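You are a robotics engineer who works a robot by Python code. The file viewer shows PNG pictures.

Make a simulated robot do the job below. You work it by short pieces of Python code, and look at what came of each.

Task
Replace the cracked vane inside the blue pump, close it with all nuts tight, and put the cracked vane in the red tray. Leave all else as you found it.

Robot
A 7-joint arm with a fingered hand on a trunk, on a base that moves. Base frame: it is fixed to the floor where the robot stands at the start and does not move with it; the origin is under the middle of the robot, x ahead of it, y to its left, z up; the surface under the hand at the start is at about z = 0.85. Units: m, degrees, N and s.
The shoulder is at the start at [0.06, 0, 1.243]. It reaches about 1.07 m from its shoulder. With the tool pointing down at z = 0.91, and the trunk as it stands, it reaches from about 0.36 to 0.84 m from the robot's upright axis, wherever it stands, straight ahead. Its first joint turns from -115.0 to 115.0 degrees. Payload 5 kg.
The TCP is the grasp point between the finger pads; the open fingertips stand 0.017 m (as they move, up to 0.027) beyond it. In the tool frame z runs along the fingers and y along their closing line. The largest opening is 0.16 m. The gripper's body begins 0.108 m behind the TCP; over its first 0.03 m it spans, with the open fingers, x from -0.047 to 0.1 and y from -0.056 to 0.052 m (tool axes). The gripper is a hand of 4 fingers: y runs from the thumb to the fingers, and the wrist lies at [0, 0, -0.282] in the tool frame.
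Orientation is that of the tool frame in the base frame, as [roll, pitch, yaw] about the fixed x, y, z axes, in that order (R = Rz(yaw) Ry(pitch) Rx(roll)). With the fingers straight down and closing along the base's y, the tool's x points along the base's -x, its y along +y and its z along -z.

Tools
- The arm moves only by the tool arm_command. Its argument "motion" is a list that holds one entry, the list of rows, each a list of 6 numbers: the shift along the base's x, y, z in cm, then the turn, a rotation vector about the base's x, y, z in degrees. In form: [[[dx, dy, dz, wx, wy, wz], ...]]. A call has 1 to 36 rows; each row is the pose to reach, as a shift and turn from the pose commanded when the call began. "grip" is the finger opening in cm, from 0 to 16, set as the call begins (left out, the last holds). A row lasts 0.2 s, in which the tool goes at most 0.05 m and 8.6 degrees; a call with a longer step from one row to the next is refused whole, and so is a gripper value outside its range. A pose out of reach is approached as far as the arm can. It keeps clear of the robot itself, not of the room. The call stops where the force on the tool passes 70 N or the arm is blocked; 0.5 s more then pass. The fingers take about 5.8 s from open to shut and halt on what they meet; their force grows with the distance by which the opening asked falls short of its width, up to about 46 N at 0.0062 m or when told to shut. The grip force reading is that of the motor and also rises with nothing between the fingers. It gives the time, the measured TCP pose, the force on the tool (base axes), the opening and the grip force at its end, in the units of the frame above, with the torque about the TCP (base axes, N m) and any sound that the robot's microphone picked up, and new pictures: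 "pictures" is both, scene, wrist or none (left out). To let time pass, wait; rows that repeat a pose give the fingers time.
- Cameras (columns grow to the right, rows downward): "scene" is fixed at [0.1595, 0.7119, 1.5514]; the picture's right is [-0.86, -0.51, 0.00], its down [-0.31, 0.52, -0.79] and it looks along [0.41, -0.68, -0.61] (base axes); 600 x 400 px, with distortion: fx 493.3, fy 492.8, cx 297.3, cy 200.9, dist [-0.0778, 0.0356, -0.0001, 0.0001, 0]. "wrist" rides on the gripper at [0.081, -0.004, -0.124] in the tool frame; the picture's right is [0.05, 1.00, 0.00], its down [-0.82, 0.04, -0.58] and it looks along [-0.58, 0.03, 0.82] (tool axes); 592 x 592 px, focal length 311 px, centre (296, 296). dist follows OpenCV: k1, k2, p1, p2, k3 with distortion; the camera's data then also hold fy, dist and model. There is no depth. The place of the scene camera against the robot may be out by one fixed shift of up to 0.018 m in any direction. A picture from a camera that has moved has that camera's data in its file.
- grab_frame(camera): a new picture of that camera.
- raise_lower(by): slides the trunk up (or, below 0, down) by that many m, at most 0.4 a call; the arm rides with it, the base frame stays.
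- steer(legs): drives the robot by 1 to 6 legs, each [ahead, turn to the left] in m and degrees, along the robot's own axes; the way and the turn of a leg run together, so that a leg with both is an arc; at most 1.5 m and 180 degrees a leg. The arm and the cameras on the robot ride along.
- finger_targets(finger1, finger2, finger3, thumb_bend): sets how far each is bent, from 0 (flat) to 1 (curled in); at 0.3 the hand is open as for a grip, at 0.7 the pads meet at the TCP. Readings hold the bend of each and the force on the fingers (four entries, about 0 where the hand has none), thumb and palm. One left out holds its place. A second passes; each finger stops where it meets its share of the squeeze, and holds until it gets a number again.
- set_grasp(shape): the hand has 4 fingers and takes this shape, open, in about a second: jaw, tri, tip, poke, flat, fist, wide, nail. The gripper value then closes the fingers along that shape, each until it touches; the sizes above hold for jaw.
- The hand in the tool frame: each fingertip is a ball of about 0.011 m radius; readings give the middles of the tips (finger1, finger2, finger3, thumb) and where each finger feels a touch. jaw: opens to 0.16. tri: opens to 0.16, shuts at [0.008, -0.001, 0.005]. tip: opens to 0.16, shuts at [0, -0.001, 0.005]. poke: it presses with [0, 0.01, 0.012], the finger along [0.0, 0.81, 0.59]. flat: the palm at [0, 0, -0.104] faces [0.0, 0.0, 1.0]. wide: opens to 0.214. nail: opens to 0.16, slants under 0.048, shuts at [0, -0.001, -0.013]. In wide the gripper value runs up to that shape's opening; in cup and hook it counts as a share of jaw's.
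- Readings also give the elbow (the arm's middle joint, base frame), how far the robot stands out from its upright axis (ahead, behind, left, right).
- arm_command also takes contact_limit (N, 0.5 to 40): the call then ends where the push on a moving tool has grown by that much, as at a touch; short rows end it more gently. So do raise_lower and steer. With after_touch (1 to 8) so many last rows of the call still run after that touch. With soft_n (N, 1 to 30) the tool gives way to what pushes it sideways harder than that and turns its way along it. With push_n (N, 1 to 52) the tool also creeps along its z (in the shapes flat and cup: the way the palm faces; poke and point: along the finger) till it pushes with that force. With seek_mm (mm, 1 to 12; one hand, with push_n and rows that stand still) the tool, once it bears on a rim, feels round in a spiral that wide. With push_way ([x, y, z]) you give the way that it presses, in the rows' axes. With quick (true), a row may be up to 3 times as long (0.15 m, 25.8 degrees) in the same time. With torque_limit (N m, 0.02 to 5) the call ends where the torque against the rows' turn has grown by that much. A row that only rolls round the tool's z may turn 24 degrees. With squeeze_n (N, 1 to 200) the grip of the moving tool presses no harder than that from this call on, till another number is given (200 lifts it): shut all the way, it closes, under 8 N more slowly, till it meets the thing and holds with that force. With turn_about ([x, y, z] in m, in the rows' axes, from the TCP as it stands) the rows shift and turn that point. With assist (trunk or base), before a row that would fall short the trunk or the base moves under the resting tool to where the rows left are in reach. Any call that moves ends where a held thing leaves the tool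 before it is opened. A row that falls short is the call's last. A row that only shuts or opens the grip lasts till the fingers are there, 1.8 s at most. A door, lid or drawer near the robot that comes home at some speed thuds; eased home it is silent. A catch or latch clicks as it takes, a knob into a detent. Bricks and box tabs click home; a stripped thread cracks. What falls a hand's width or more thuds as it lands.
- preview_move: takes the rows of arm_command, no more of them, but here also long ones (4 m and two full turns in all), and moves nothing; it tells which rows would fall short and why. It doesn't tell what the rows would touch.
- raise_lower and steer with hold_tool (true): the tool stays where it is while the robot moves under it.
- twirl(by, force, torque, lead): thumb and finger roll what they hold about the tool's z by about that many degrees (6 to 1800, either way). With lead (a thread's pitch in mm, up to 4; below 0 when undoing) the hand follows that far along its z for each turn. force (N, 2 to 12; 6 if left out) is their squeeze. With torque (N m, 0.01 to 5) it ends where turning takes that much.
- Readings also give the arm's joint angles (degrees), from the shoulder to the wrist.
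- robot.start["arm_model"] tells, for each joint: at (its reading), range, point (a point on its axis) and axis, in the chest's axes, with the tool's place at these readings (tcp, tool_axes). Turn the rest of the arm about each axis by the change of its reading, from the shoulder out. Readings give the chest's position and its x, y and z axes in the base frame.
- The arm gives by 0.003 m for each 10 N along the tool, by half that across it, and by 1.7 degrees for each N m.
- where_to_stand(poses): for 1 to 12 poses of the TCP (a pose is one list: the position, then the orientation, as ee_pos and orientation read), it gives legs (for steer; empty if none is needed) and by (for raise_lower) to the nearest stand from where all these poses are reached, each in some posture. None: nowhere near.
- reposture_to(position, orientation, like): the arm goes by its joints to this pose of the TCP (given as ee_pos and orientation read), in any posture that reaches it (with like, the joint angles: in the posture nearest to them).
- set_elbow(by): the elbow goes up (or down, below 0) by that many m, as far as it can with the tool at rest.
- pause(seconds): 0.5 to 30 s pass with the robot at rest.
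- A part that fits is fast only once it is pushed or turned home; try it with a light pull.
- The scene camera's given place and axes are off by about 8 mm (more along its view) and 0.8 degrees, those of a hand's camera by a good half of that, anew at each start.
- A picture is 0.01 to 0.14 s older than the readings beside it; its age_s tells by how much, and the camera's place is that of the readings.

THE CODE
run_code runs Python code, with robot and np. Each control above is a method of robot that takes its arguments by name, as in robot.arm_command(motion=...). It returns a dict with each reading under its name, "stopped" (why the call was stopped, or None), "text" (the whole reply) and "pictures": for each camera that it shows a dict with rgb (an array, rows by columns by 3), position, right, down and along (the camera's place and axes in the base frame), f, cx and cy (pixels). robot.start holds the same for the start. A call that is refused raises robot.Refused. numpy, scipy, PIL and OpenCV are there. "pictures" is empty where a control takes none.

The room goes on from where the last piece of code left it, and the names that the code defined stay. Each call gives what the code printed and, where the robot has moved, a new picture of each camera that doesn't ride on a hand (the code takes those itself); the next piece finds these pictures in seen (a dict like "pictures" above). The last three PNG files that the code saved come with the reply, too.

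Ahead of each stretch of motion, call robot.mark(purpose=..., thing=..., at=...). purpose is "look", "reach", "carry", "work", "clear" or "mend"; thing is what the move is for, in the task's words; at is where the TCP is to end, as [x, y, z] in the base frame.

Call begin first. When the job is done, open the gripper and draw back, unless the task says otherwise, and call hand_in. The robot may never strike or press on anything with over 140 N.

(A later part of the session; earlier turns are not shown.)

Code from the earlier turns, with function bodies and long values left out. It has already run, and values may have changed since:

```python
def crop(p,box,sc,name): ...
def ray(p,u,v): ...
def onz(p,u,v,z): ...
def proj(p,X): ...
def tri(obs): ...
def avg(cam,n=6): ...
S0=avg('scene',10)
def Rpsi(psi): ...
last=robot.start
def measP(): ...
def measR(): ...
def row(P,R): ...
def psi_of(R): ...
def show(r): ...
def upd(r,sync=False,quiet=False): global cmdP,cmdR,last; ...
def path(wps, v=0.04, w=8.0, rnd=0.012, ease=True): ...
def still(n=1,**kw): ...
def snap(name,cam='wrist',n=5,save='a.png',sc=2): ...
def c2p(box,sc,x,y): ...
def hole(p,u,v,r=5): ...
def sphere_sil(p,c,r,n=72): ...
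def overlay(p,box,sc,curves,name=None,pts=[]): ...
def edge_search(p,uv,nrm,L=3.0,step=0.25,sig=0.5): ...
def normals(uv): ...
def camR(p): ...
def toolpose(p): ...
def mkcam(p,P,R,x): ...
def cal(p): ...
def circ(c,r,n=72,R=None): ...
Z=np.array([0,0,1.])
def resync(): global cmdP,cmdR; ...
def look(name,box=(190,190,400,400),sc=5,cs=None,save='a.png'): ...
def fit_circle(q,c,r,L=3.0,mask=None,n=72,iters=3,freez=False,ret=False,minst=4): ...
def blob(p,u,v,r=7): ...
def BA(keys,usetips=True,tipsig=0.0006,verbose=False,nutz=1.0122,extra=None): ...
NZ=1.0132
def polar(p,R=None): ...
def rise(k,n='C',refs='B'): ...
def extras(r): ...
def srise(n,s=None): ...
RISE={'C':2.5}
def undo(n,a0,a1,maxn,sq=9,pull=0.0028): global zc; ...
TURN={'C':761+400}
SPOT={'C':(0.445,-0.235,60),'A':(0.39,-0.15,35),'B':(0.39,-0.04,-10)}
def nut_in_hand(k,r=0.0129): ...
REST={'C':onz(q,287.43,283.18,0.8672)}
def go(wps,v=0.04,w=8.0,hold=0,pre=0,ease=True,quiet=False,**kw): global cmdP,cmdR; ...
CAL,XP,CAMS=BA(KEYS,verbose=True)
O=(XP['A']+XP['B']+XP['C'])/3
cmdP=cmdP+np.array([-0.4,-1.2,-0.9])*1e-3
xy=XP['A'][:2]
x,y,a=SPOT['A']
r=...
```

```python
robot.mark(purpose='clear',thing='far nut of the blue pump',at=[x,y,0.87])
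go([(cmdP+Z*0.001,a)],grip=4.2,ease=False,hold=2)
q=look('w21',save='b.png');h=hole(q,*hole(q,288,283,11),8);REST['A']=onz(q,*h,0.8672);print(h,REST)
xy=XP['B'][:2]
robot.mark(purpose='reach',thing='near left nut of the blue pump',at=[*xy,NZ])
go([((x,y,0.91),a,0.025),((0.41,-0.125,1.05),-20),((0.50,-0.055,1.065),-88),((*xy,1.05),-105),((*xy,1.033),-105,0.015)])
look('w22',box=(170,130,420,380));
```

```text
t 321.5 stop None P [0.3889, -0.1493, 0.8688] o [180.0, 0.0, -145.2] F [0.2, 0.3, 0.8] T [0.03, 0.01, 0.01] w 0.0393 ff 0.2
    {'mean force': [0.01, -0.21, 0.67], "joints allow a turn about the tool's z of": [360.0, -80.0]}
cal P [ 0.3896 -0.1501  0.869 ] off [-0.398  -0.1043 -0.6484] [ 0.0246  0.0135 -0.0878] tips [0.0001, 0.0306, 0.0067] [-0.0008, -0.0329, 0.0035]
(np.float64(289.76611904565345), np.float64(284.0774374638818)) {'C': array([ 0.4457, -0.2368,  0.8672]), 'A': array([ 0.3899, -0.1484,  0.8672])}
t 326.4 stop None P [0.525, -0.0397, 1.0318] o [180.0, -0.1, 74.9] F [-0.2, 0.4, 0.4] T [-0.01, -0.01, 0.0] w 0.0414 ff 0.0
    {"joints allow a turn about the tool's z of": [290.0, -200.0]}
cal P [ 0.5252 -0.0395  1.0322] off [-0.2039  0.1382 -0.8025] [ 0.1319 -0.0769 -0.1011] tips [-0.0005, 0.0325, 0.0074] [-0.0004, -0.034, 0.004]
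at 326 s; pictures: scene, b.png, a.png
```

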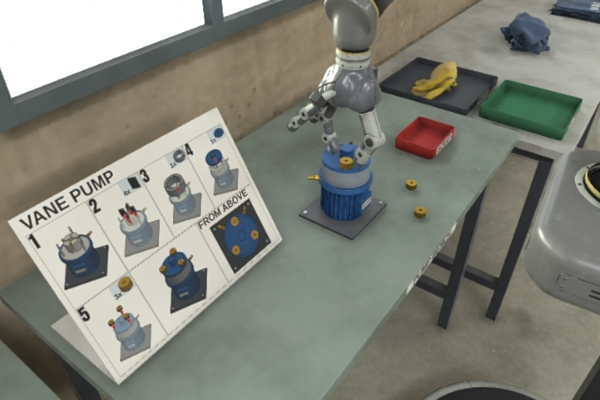

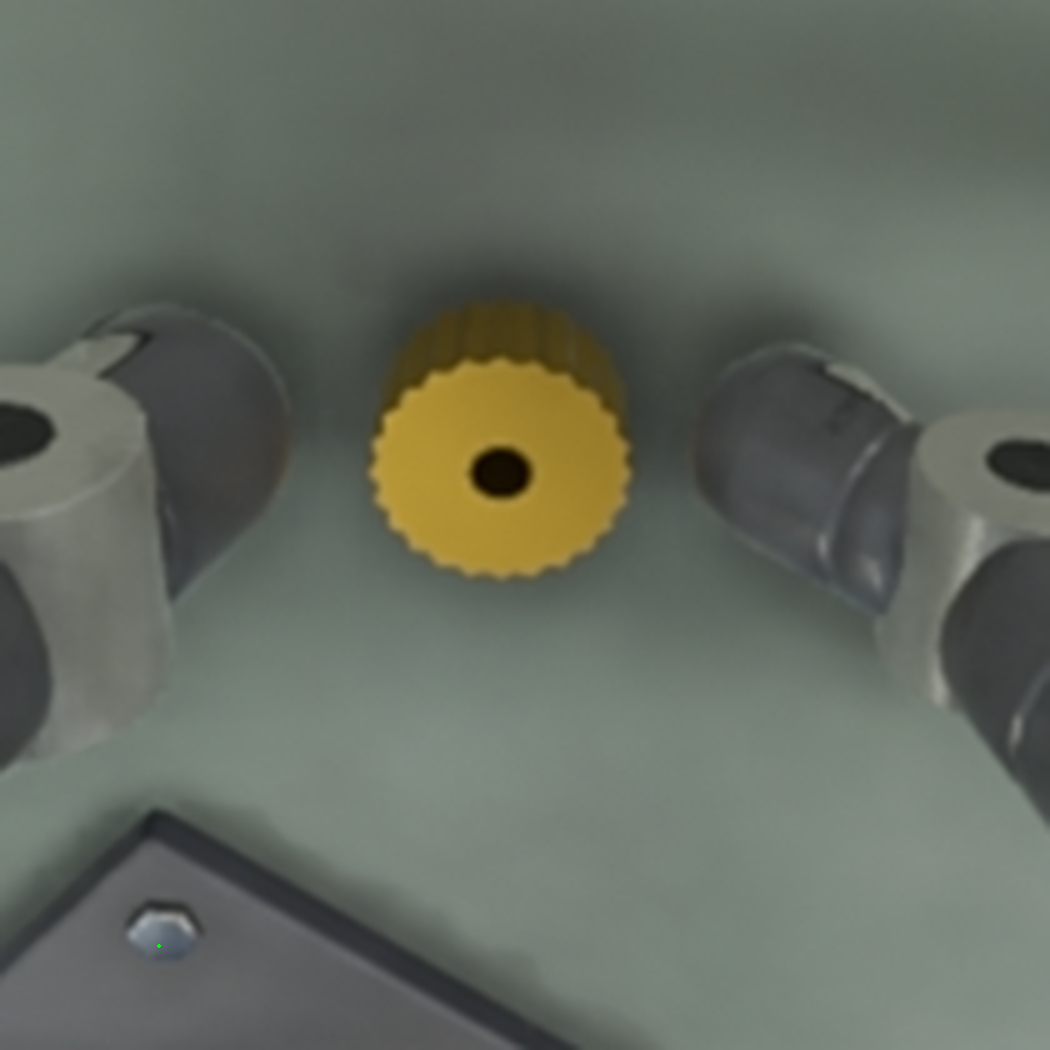

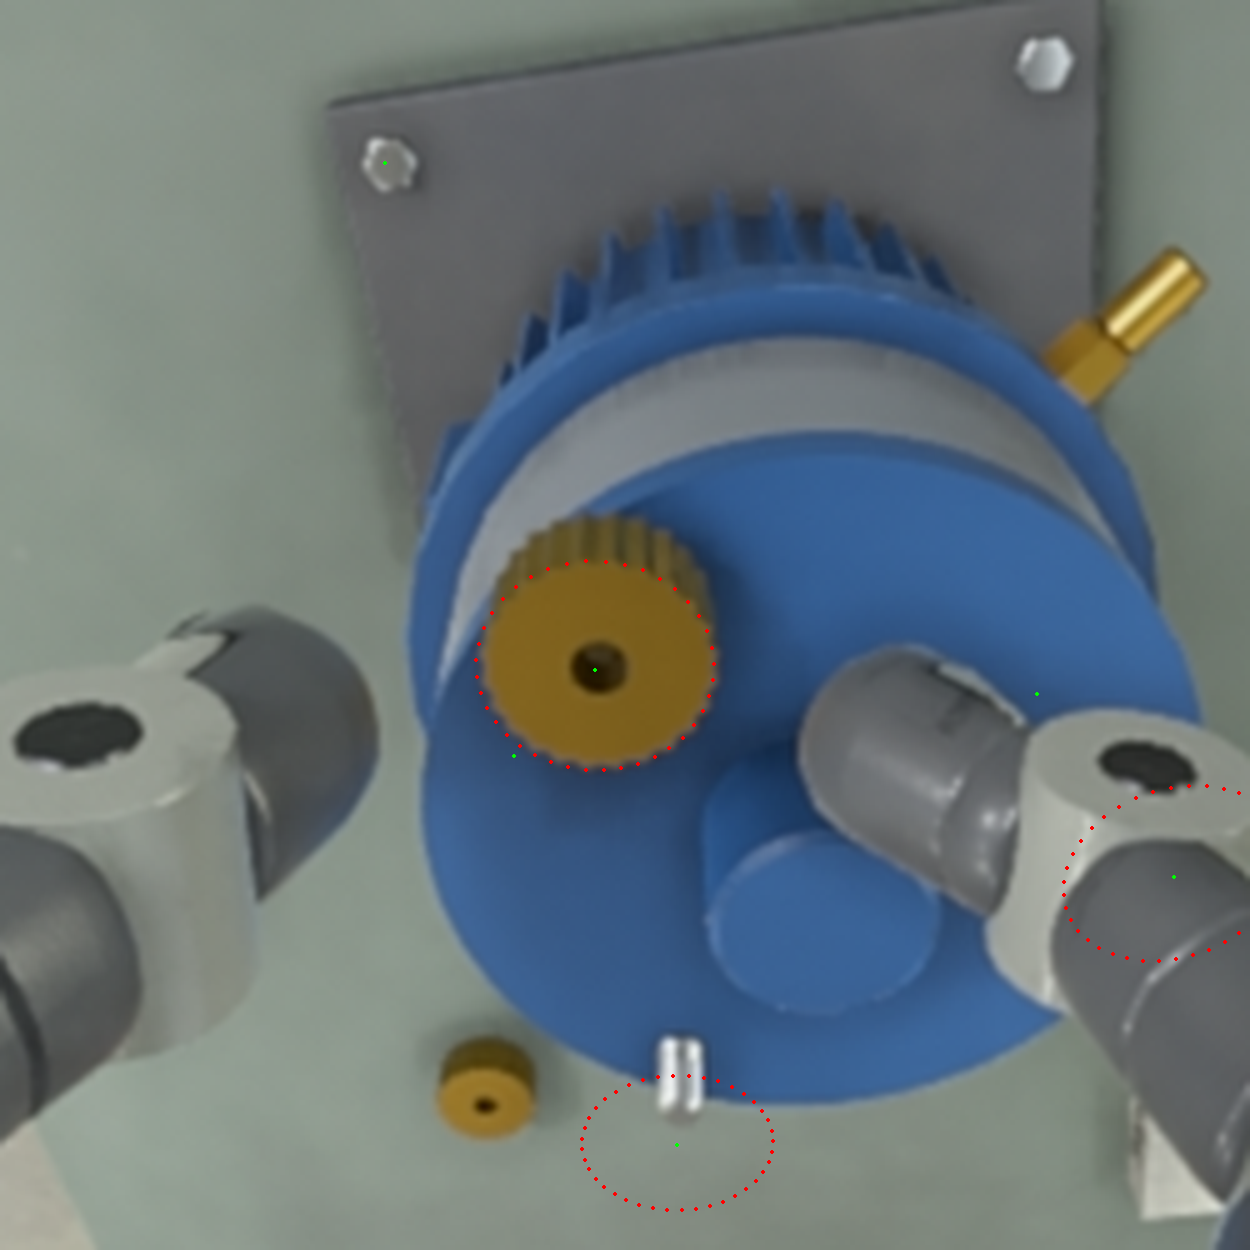

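```python
go([((*xy,NZ+0.0005),-105,0.008)])
robot.mark(purpose='work',thing='near left nut of the blue pump',at=[*xy,NZ+0.005])
if np.linalg.norm(last['wrist_force'])<4:
    go([((*xy,NZ+0.0005),-20)],w=18,pre=1,grip=0,squeeze_n=20);TURN['B']=85;zc=NZ
    undo('B',-107,-22,20)
look('w23');print(TURN)
```

```text
t 327.5 stop None P [0.5264, -0.0404, 1.0149] o [180.0, -0.1, 74.9] F [0.8, -0.6, -0.9] T [0.01, 0.0, -0.01] w 0.0414 ff 0.1
    {"joints allow a turn about the tool's z of": [280.0, -210.0]}
t 330.4 stop None P [0.5256, -0.039, 1.014] o [179.9, -0.1, 160.1] F [-0.6, -0.9, 0.0] T [0.05, 0.0, -0.05] w 0.0216 ff 19.6
    {'touch': [None, [0.0002, 0.0124, 0.0058], None, [0.0012, -0.013, 0.0028]], "joints allow a turn about the tool's z of": [360.0, -120.0]}
0 336.1 1.0132 [0.5247, -0.0392, 1.0151] [2.12, 1.92, -2.99] -0.01 0.0208 9.3 {}
1 341.7 1.0134 [0.5252, -0.04, 1.0151] [-1.47, 1.03, -4.14] -0.04 0.0211 9.0 {}
2 347.6 1.0137 [0.5248, -0.0396, 1.0143] [-0.82, 0.2, -3.62] 0.0 0.0215 8.8 {}
3 353.2 1.0139 [0.525, -0.0407, 1.0151] [-2.57, -0.21, -3.58] -0.04 0.019 9.2 {}
4 359.6 1.0141 [0.5271, -0.0398, 1.0162] [-0.12, 1.19, -4.61] -0.04 0.0204 9.0 {}
5 366.0 1.0144 [0.5247, -0.0387, 1.0153] [0.31, -1.55, -3.68] -0.01 0.0203 8.7 {}
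6 371.7 1.0146 [0.5268, -0.0387, 1.0172] [-1.09, 0.71, -3.61] 0.01 0.0175 8.9 {}
7 377.8 1.0149 [0.5247, -0.04, 1.0169] [2.27, 1.38, -3.85] -0.02 0.0204 8.6 {}
8 384.1 1.0151 [0.5251, -0.0392, 1.0167] [-1.15, 0.71, -3.76] 0.02 0.0201 9.4 {}
9 389.6 1.0153 [0.5253, -0.04, 1.0161] [-0.93, -0.14, -5.76] -0.02 0.021 9.1 {}
10 396.1 1.0156 [0.5252, -0.0384, 1.0169] [-1.74, 0.36, -4.21] -0.04 0.0204 8.7 {}
11 401.9 1.0158 [0.5256, -0.0385, 1.0161] [-2.17, 1.96, -3.4] -0.02 0.0208 9.0 {}
12 408.0 1.016 [0.526, -0.0411, 1.0169] [-1.45, 1.34, -2.62] 0.0 0.0218 9.1 {}
13 413.9 1.0163 [0.5249, -0.0388, 1.0164] [-0.81, -0.06, -4.49] -0.05 0.0203 9.3 {}
14 420.2 1.0165 [0.5242, -0.0399, 1.0176] [-2.67, 1.01, -2.31] -0.06 0.0204 8.7 {}
15 425.4 1.0167 [0.5249, -0.0403, 1.0173] [-0.43, 0.23, -4.02] -0.06 0.022 9.3 {}
16 431.0 1.017 [0.5261, -0.0403, 1.0187] [0.12, 0.15, -0.51] -0.01 0.0221 9.1 {}
t 431.0 stop None P [0.5261, -0.0403, 1.0187] o [179.9, 0.0, 158.1] F [0.5, 0.0, 0.0] T [-0.02, 0.0, -0.01] w 0.0221 ff 9.1
    {'mean force': [0.12, 0.15, -0.51], 'touch': [None, [-0.0001, 0.0126, 0.0055], None, [-0.0004, -0.0124, 0.0041]], "joints allow a turn about the tool's z of": [360.0, -120.0]}
cal P [ 0.5264 -0.0395  1.0194] off [ 0.9662  0.1953 -0.3988] [0.0815 0.0034 0.1591] tips [-0.0006, 0.0206, 0.0055] [0.0002, -0.0235, 0.004]
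{'C': 1481, 'A': 1530, 'B': 1530}
at 431 s; pictures: scene, a.png
```

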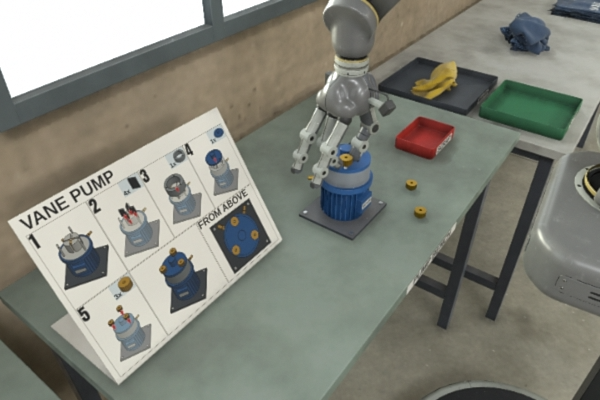

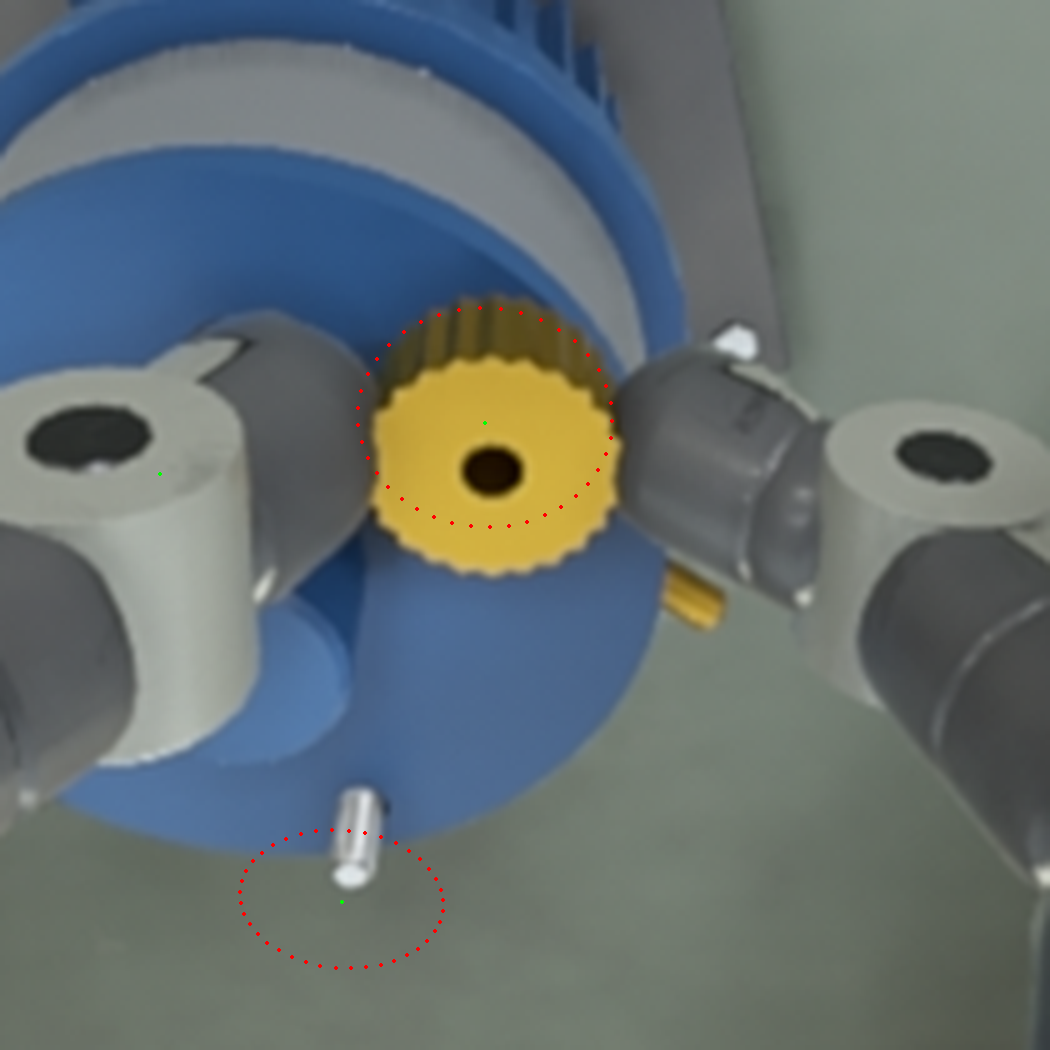

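```python
x,y,a=SPOT['B']
robot.mark(purpose='carry',thing='near left nut of the blue pump',at=[x,y,0.869])
r=go([((*xy,1.036),-22,0.008),((0.50,-0.04,1.05),-20,0.025),((0.42,-0.04,1.04),a),((x,y,0.99),a),((x,y,0.882),a)])
if not r['stopped']:
    r=go([((x,y,0.873),a,0.005),((x,y,0.864),a,0.002)],contact_limit=2.5)
    robot.mark(purpose='clear',thing='near left nut of the blue pump',at=[x,y,0.87])
    if measP()[2]<0.872:
        go([(cmdP+Z*0.001,a)],grip=4.4,ease=False,hold=2)
q=look('w24');h=hole(q,*hole(q,288,283,11),8);REST['B']=onz(q,*h,0.8672);print(h,REST)
SC=snap('s_cover','scene',n=10,save=None);crop(SC,(295,125,395,245),10,'b.png')
```

```text
t 433.8 stop None P [0.3916, -0.0427, 0.8845] o [179.9, -0.1, 170.1] F [-0.6, 0.2, -1.1] T [0.0, -0.02, 0.0] w 0.0221 ff 9.3
    {'touch': [None, [-0.0004, 0.0136, 0.0058], None, [-0.0007, -0.0136, 0.0037]], "joints allow a turn about the tool's z of": [340.0, -140.0]}
t 435.6 stop stopped in row 7: the force on the tool changed by as much as was asked; the commanded pose now lies on the row's line, as far along as the tool got P [0.3907, -0.0406, 0.8687] o [179.9, 0.0, 170.1] F [-0.8, -0.2, 1.1] T [0.02, -0.01, 0.03] w 0.0222 ff 9.0
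    {'touch': [None, [0.0003, 0.0132, 0.0063], None, [-0.0015, -0.014, 0.0037]], "joints allow a turn about the tool's z of": [340.0, -150.0], 'stopped in row 7': "the force on the tool changed by as much as was asked; the commanded pose now lies on the row's line, as far along as the tool got"}
t 436.7 stop None P [0.3895, -0.0416, 0.8689] o [179.9, -0.1, 170.1] F [0.9, 0.6, -0.3] T [0.02, 0.01, -0.03] w 0.0436 ff 0.0
    {'mean force': [0.14, 0.03, 0.41], "joints allow a turn about the tool's z of": [340.0, -150.0]}
cal P [ 0.3903 -0.0409  0.8687] off [ 0.3362 -0.8558 -0.9919] [0.093  0.0488 0.0808] tips [0.0001, 0.0325, 0.0069] [-0.0003, -0.0341, 0.004]
(np.float64(288.4363736414913), np.float64(283.26434172513416)) {'C': array([ 0.4457, -0.2368,  0.8672]), 'A': array([ 0.3899, -0.1484,  0.8672]), 'B': array([ 0.391 , -0.0404,  0.8672])}
at 437 s; pictures: scene, a.png, b.png
```

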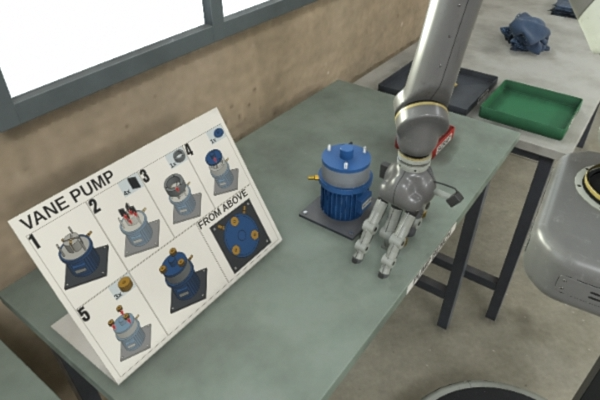

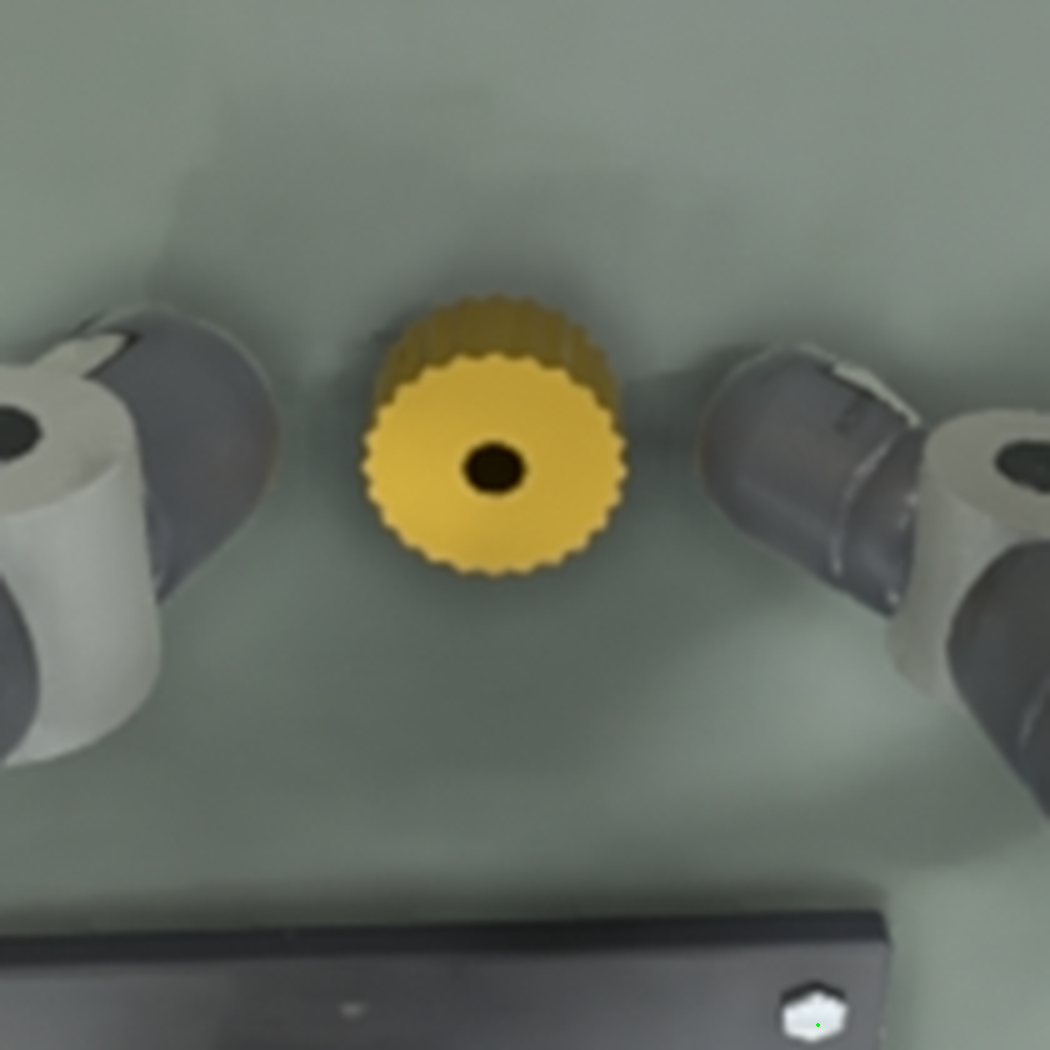

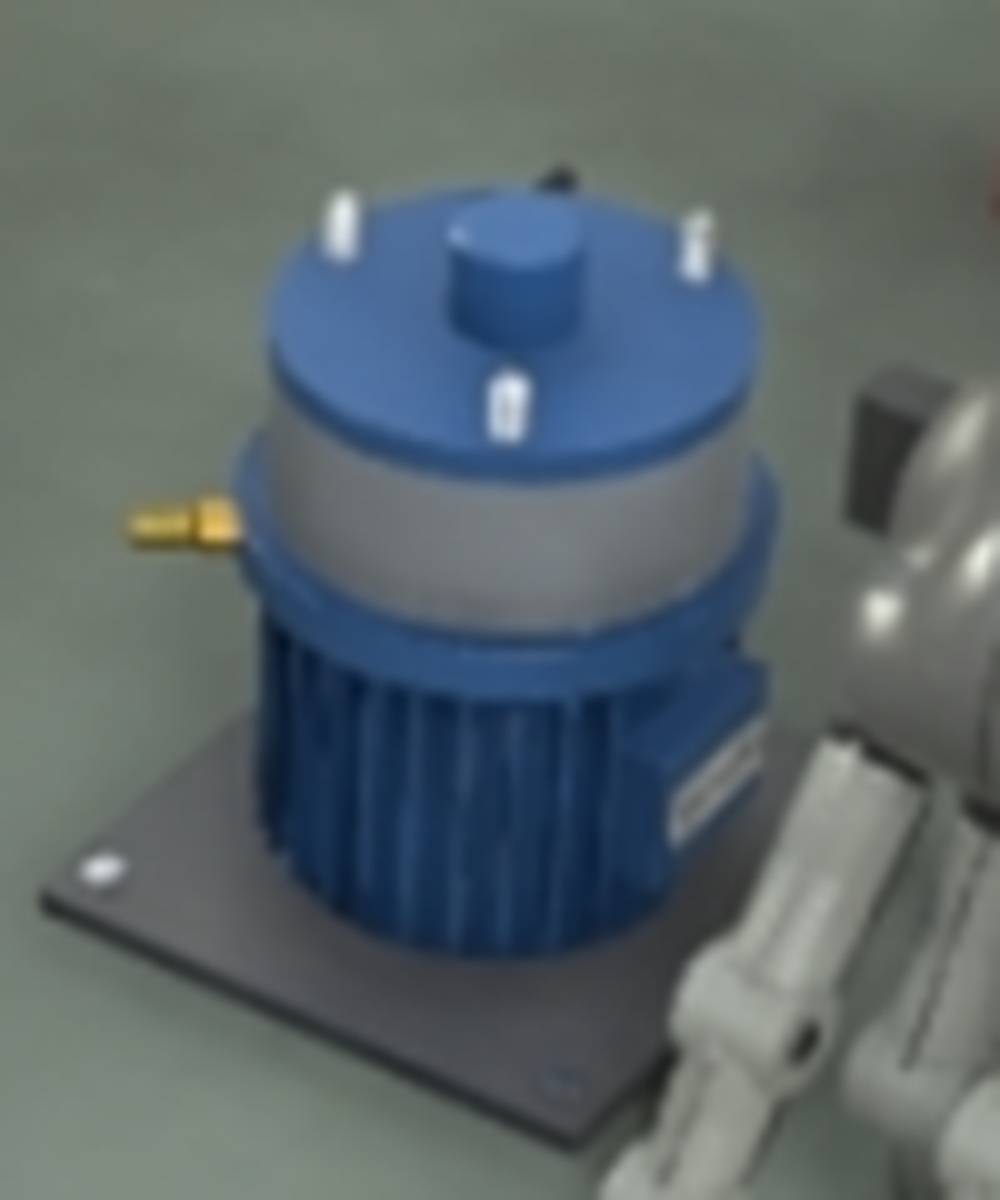

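```python
xy=O[:2];PS=-4.5
robot.mark(purpose='reach',thing='cover of the blue pump',at=[*xy,1.0145])
go([((x,y,0.91),a,0.025),((0.41,-0.045,1.05),-8),((0.52,-0.072,1.065),PS),((*xy,1.052),PS),((*xy,1.04),PS,0.015)])
look('w25',box=(170,130,420,380),cs=[circ(O+Z*0.004,0.014),np.array([XP[n]-Z*0.005 for n in 'ABC'])]);
```

```text
t 439.4 stop None P [0.5426, -0.0779, 1.0395] o [179.7, -0.2, 175.3] F [0.9, -0.8, -0.6] T [0.01, 0.02, -0.02] w 0.0441 ff 0.1
    {"joints allow a turn about the tool's z of": [360.0, -100.0]}
cal P [ 0.5429 -0.0778  1.0387] off [-0.8773  0.5904 -1.3128] [ 0.2756  0.2233 -0.1684] tips [-0.0003, 0.0326, 0.0061] [-0.0003, -0.0341, 0.004]
at 439 s; pictures: scene, a.png
```

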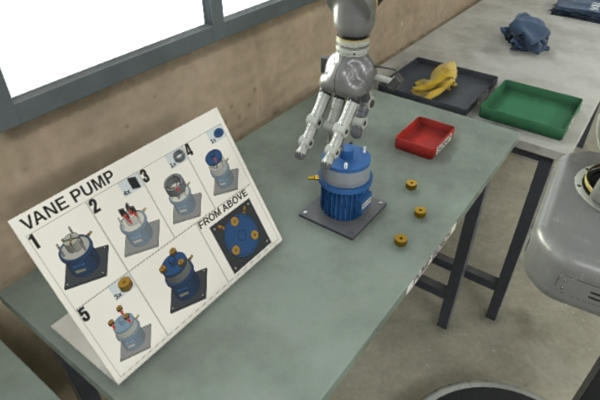

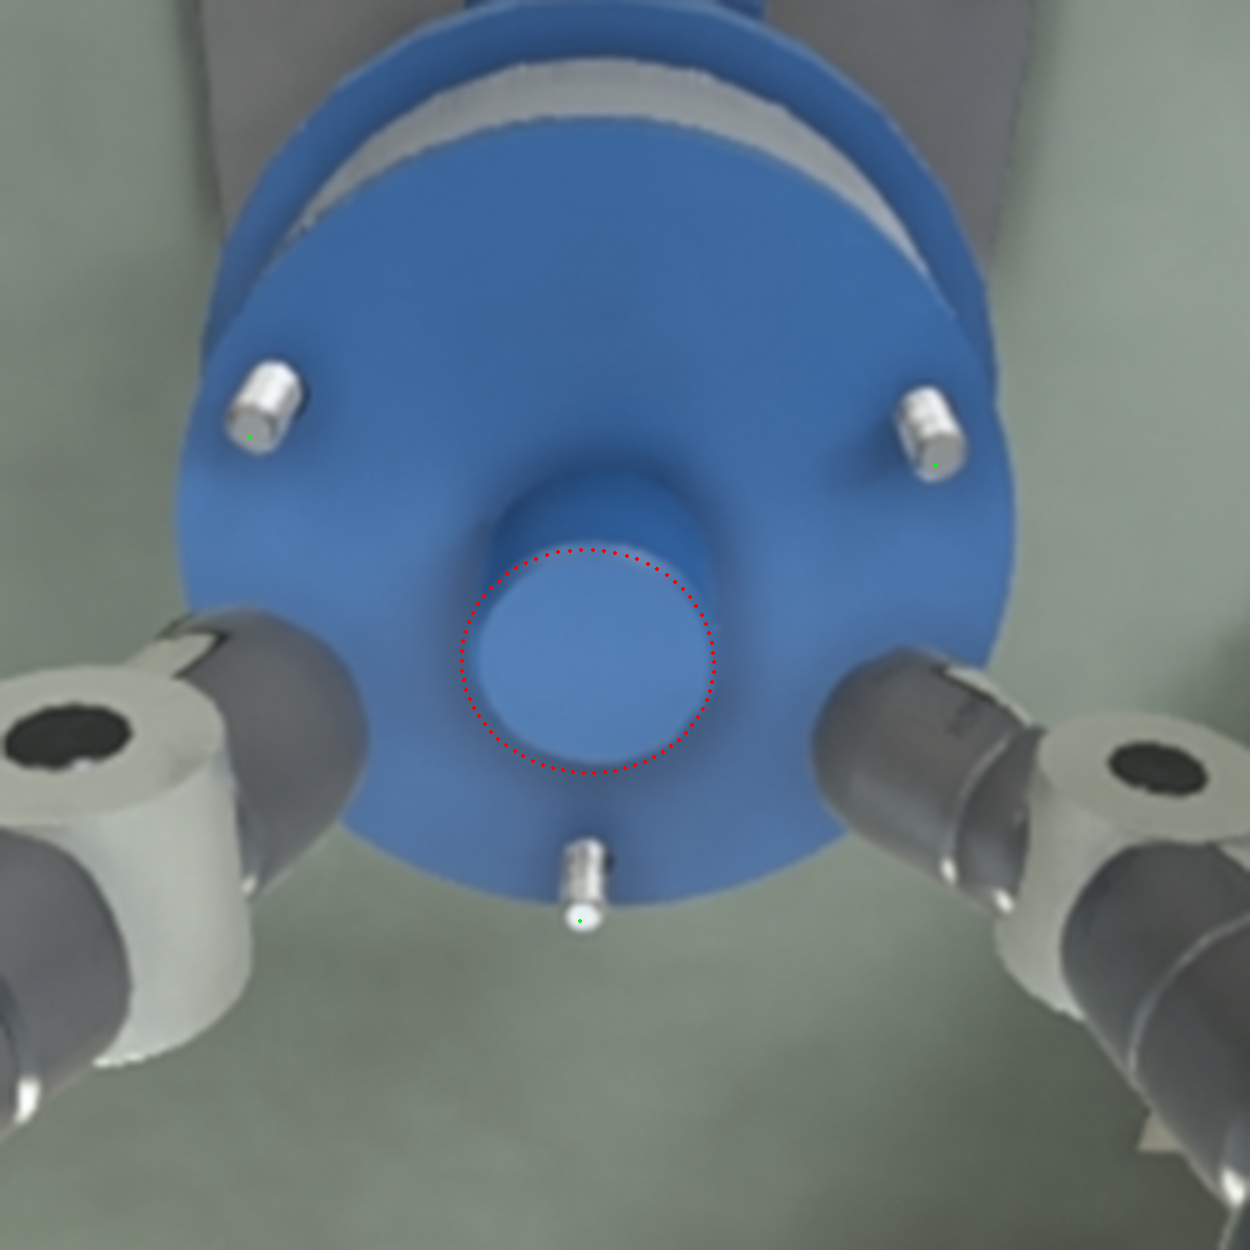

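```python
KZ=1.0140
go([((xy[0],xy[1]+0.0004,KZ),PS,0.008)])
still(1,grip=0,squeeze_n=18)
cs=lambda:[np.array([XP[n]-Z*0.0055 for n in 'ABC'])]
look('w26',box=(170,130,420,380),cs=cs(),save='b.png')
robot.mark(purpose='carry',thing='cover of the blue pump',at=[0.42,0.235,0.876])
go([((xy[0],xy[1]+0.0002,KZ+0.022),PS,0.005),((xy[0],xy[1]+0.0002,KZ+0.03),PS,0.005)],contact_limit=12,hold=2)
look('w27',box=(170,130,420,380),cs=cs());crop(snap('s27','scene',save=None),(295,105,395,225),8,'c.png')
```

```text
t 440.8 stop None P [0.5435, -0.0794, 1.0137] o [179.7, -0.2, 175.3] F [0.7, -0.5, 0.4] T [-0.01, -0.02, -0.03] w 0.0441 ff 0.1
    {"joints allow a turn about the tool's z of": [360.0, -100.0]}
t 442.5 stop None P [0.5435, -0.0794, 1.0134] o [179.7, -0.2, 175.3] F [0.6, 0.9, -0.5] T [0.04, 0.03, 0.0] w 0.0234 ff 18.1
    {'mean force': [-0.06, 0.33, 0.18], 'touch': [None, [-0.001, 0.0144, 0.0058], None, [-0.001, -0.0141, 0.0042]], "joints allow a turn about the tool's z of": [360.0, -100.0]}
cal P [ 0.5431 -0.079   1.013 ] off [-0.6831 -1.0507 -1.0025] [ 0.3474  0.136  -0.1946] tips [-0.001, 0.0217, 0.0064] [0.0001, -0.0226, 0.004]
t 444.6 stop None P [0.5435, -0.0783, 1.0439] o [179.7, -0.1, 175.3] F [0.5, 0.5, -2.6] T [0.0, 0.01, 0.01] w 0.0233 ff 17.6
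    {'mean force': [-0.21, 0.11, -1.98], 'touch': [None, [-0.0006, 0.0137, 0.0062], None, [-0.0002, -0.0139, 0.0037]], "joints allow a turn about the tool's z of": [360.0, -100.0]}
cal P [ 0.5435 -0.0782  1.0437] off [-0.2713 -0.0232 -0.3119] [ 0.2997  0.0796 -0.1532] tips [-0.001, 0.0217, 0.0064] [0.0001, -0.0226, 0.004]
at 445 s; pictures: scene, b.png, a.png, c.png
```

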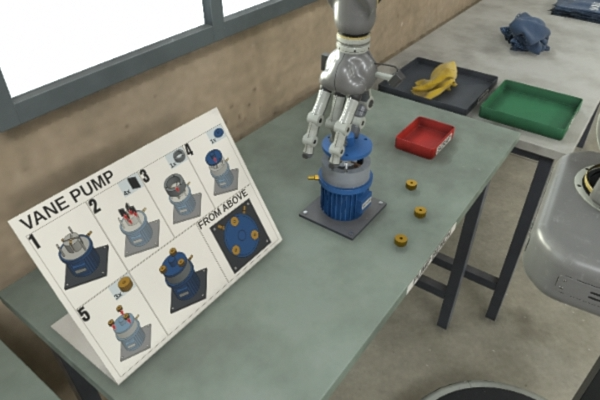

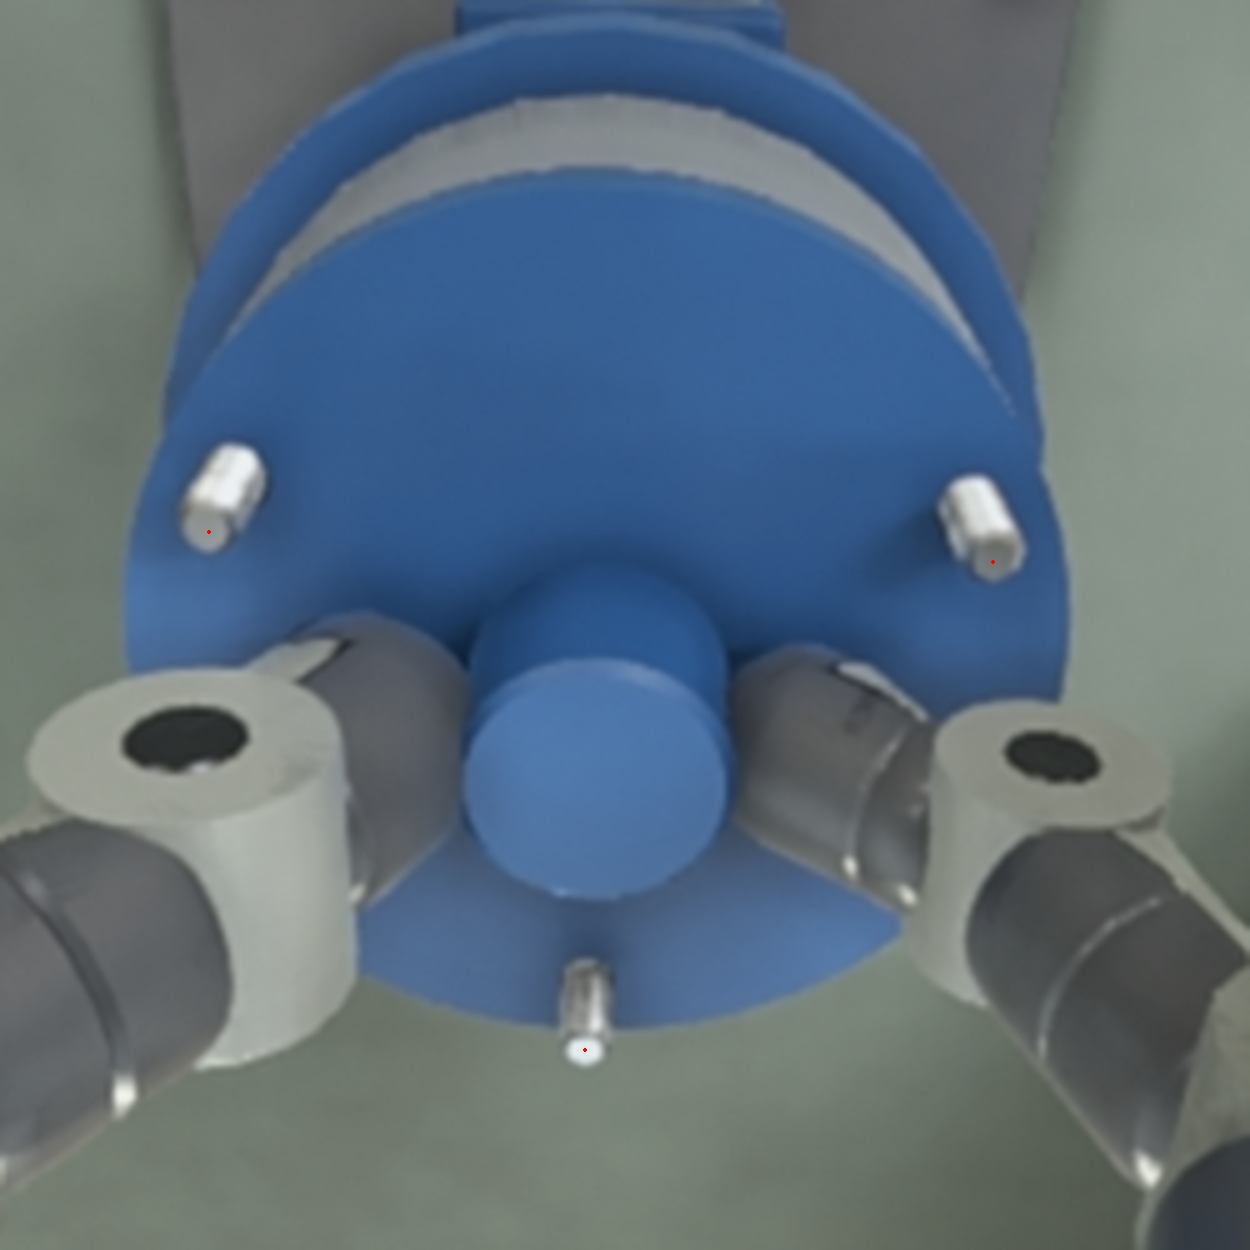

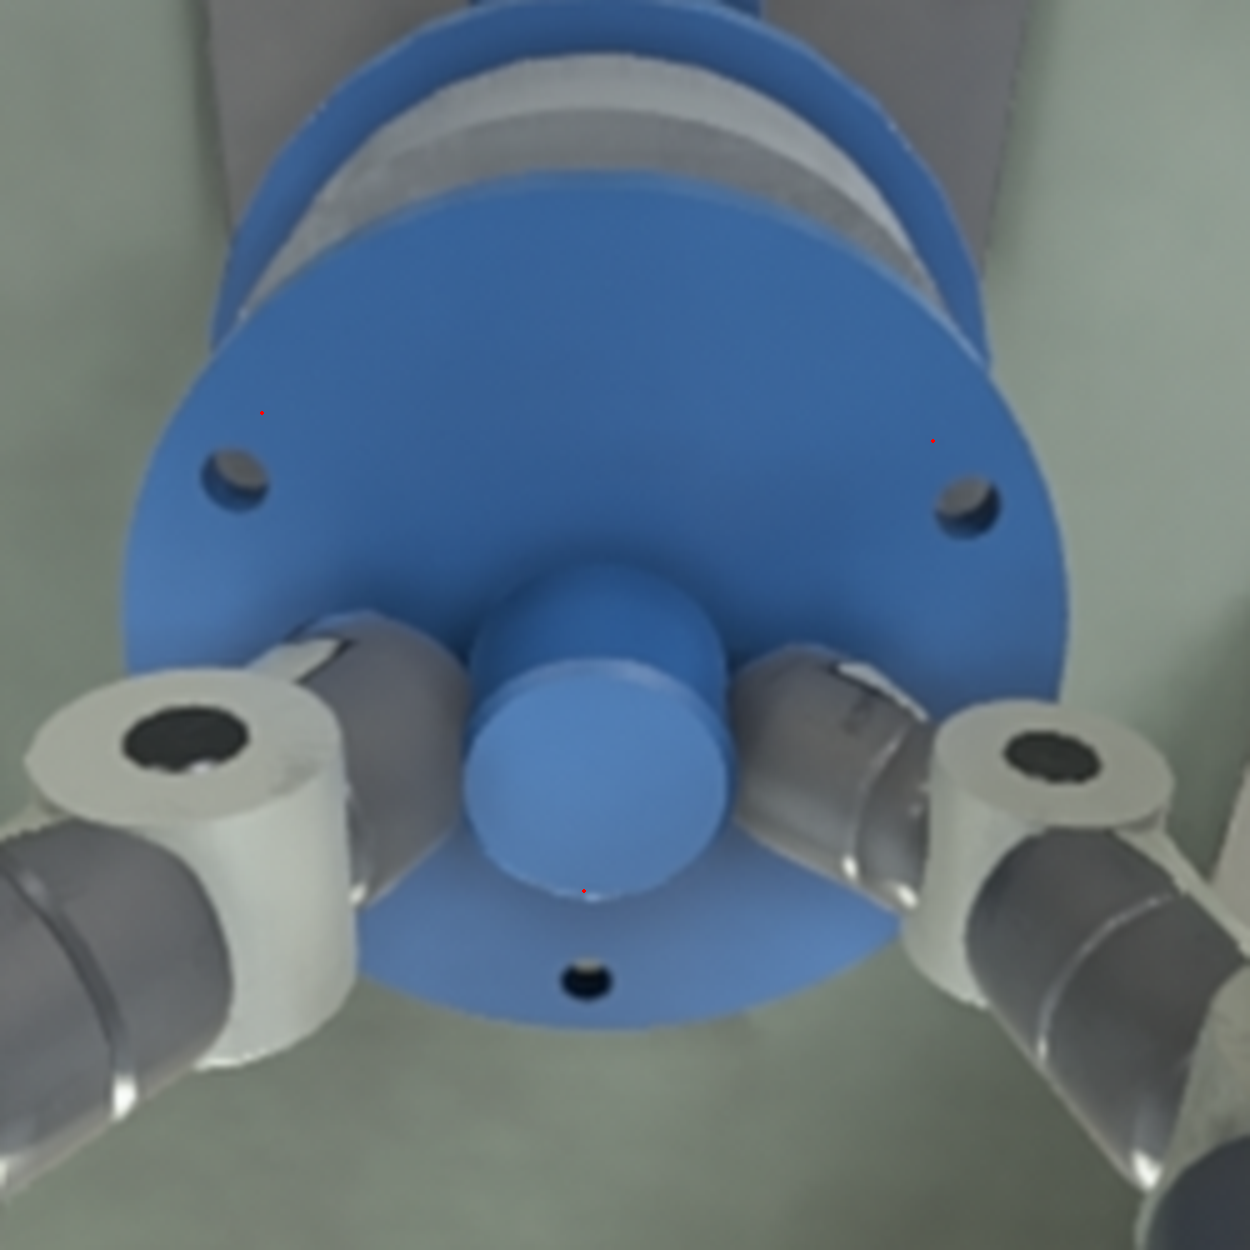

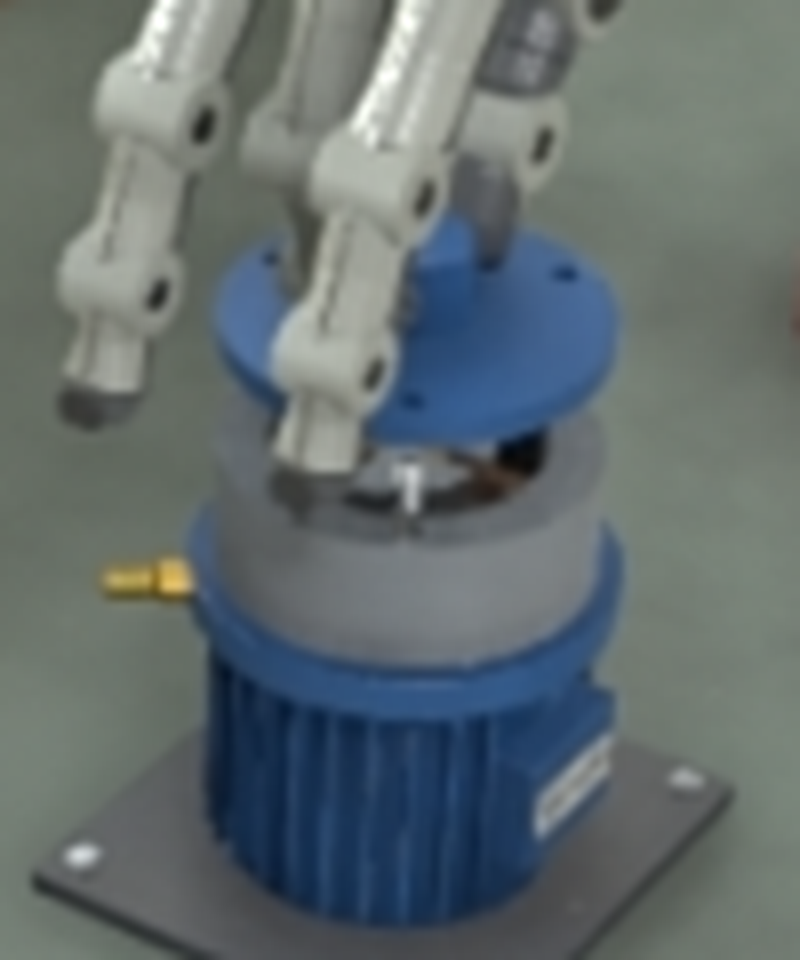

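```python
x,y=0.46,0.27;CS=(x,y)
print(onz(S0,283,240,0.85),onz(S0,118.5,385.5,0.85),onz(S0,325,395,0.85))
robot.mark(purpose='carry',thing='cover of the blue pump',at=[x,y,0.876])
r=go([((0.54,-0.065,1.058),PS,0.02),((0.50,0.10,1.04),PS,0.035),((x,y,0.94),PS,0.035),((x,y,0.890),PS,0.025)])
look('w28',box=(170,130,420,380),cs=[],save='b.png')
if not r['stopped']:
    r=go([((x,y,0.881),PS,0.005),((x,y,0.868),PS,0.002)],contact_limit=3)
look('w29',box=(170,130,420,380),cs=[]);SR=snap('s29','scene',n=10,save=None);crop(SR,(305,130,385,210),12,'c.png')
```

```text
[0.5818 0.0638 0.85  ] [0.6228 0.4898 0.85  ] [0.3352 0.334  0.85  ]
t 448.0 stop None P [0.4589, 0.2701, 0.8861] o [180.0, -0.3, 175.7] F [0.5, -0.3, -1.8] T [0.01, 0.0, 0.0] w 0.0233 ff 18.4
    {'touch': [None, [-0.0001, 0.0144, 0.0058], None, [0.0003, -0.0142, 0.0046]], "joints allow a turn about the tool's z of": [300.0, -150.0]}
cal P [0.4594 0.2706 0.8859] off [-0.6484  0.6466 -4.1357] [0.0393 0.2623 0.1954] tips [-0.001, 0.0217, 0.0064] [0.0001, -0.0226, 0.004]
t 449.9 stop stopped in row 7: the force on the tool changed by as much as was asked; the commanded pose now lies on the row's line, as far along as the tool got P [0.4612, 0.2706, 0.8784] o [179.7, -0.2, 175.7] F [-0.7, 0.1, -1.6] T [0.07, -0.03, -0.01] w 0.0228 ff 17.9
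    {'touch': [None, [0.0003, 0.0147, 0.0054], None, [0.0001, -0.0142, 0.0038]], "joints allow a turn about the tool's z of": [300.0, -150.0], 'stopped in row 7': "the force on the tool changed by as much as was asked; the commanded pose now lies on the row's line, as far along as the tool got"}
cal P [0.4617 0.2704 0.8782] off [ 1.7218  0.4468 -0.1583] [0.2445 0.1516 0.2347] tips [-0.001, 0.0217, 0.0064] [0.0001, -0.0226, 0.004]
at 450 s; pictures: scene, b.png, a.png, c.png
```

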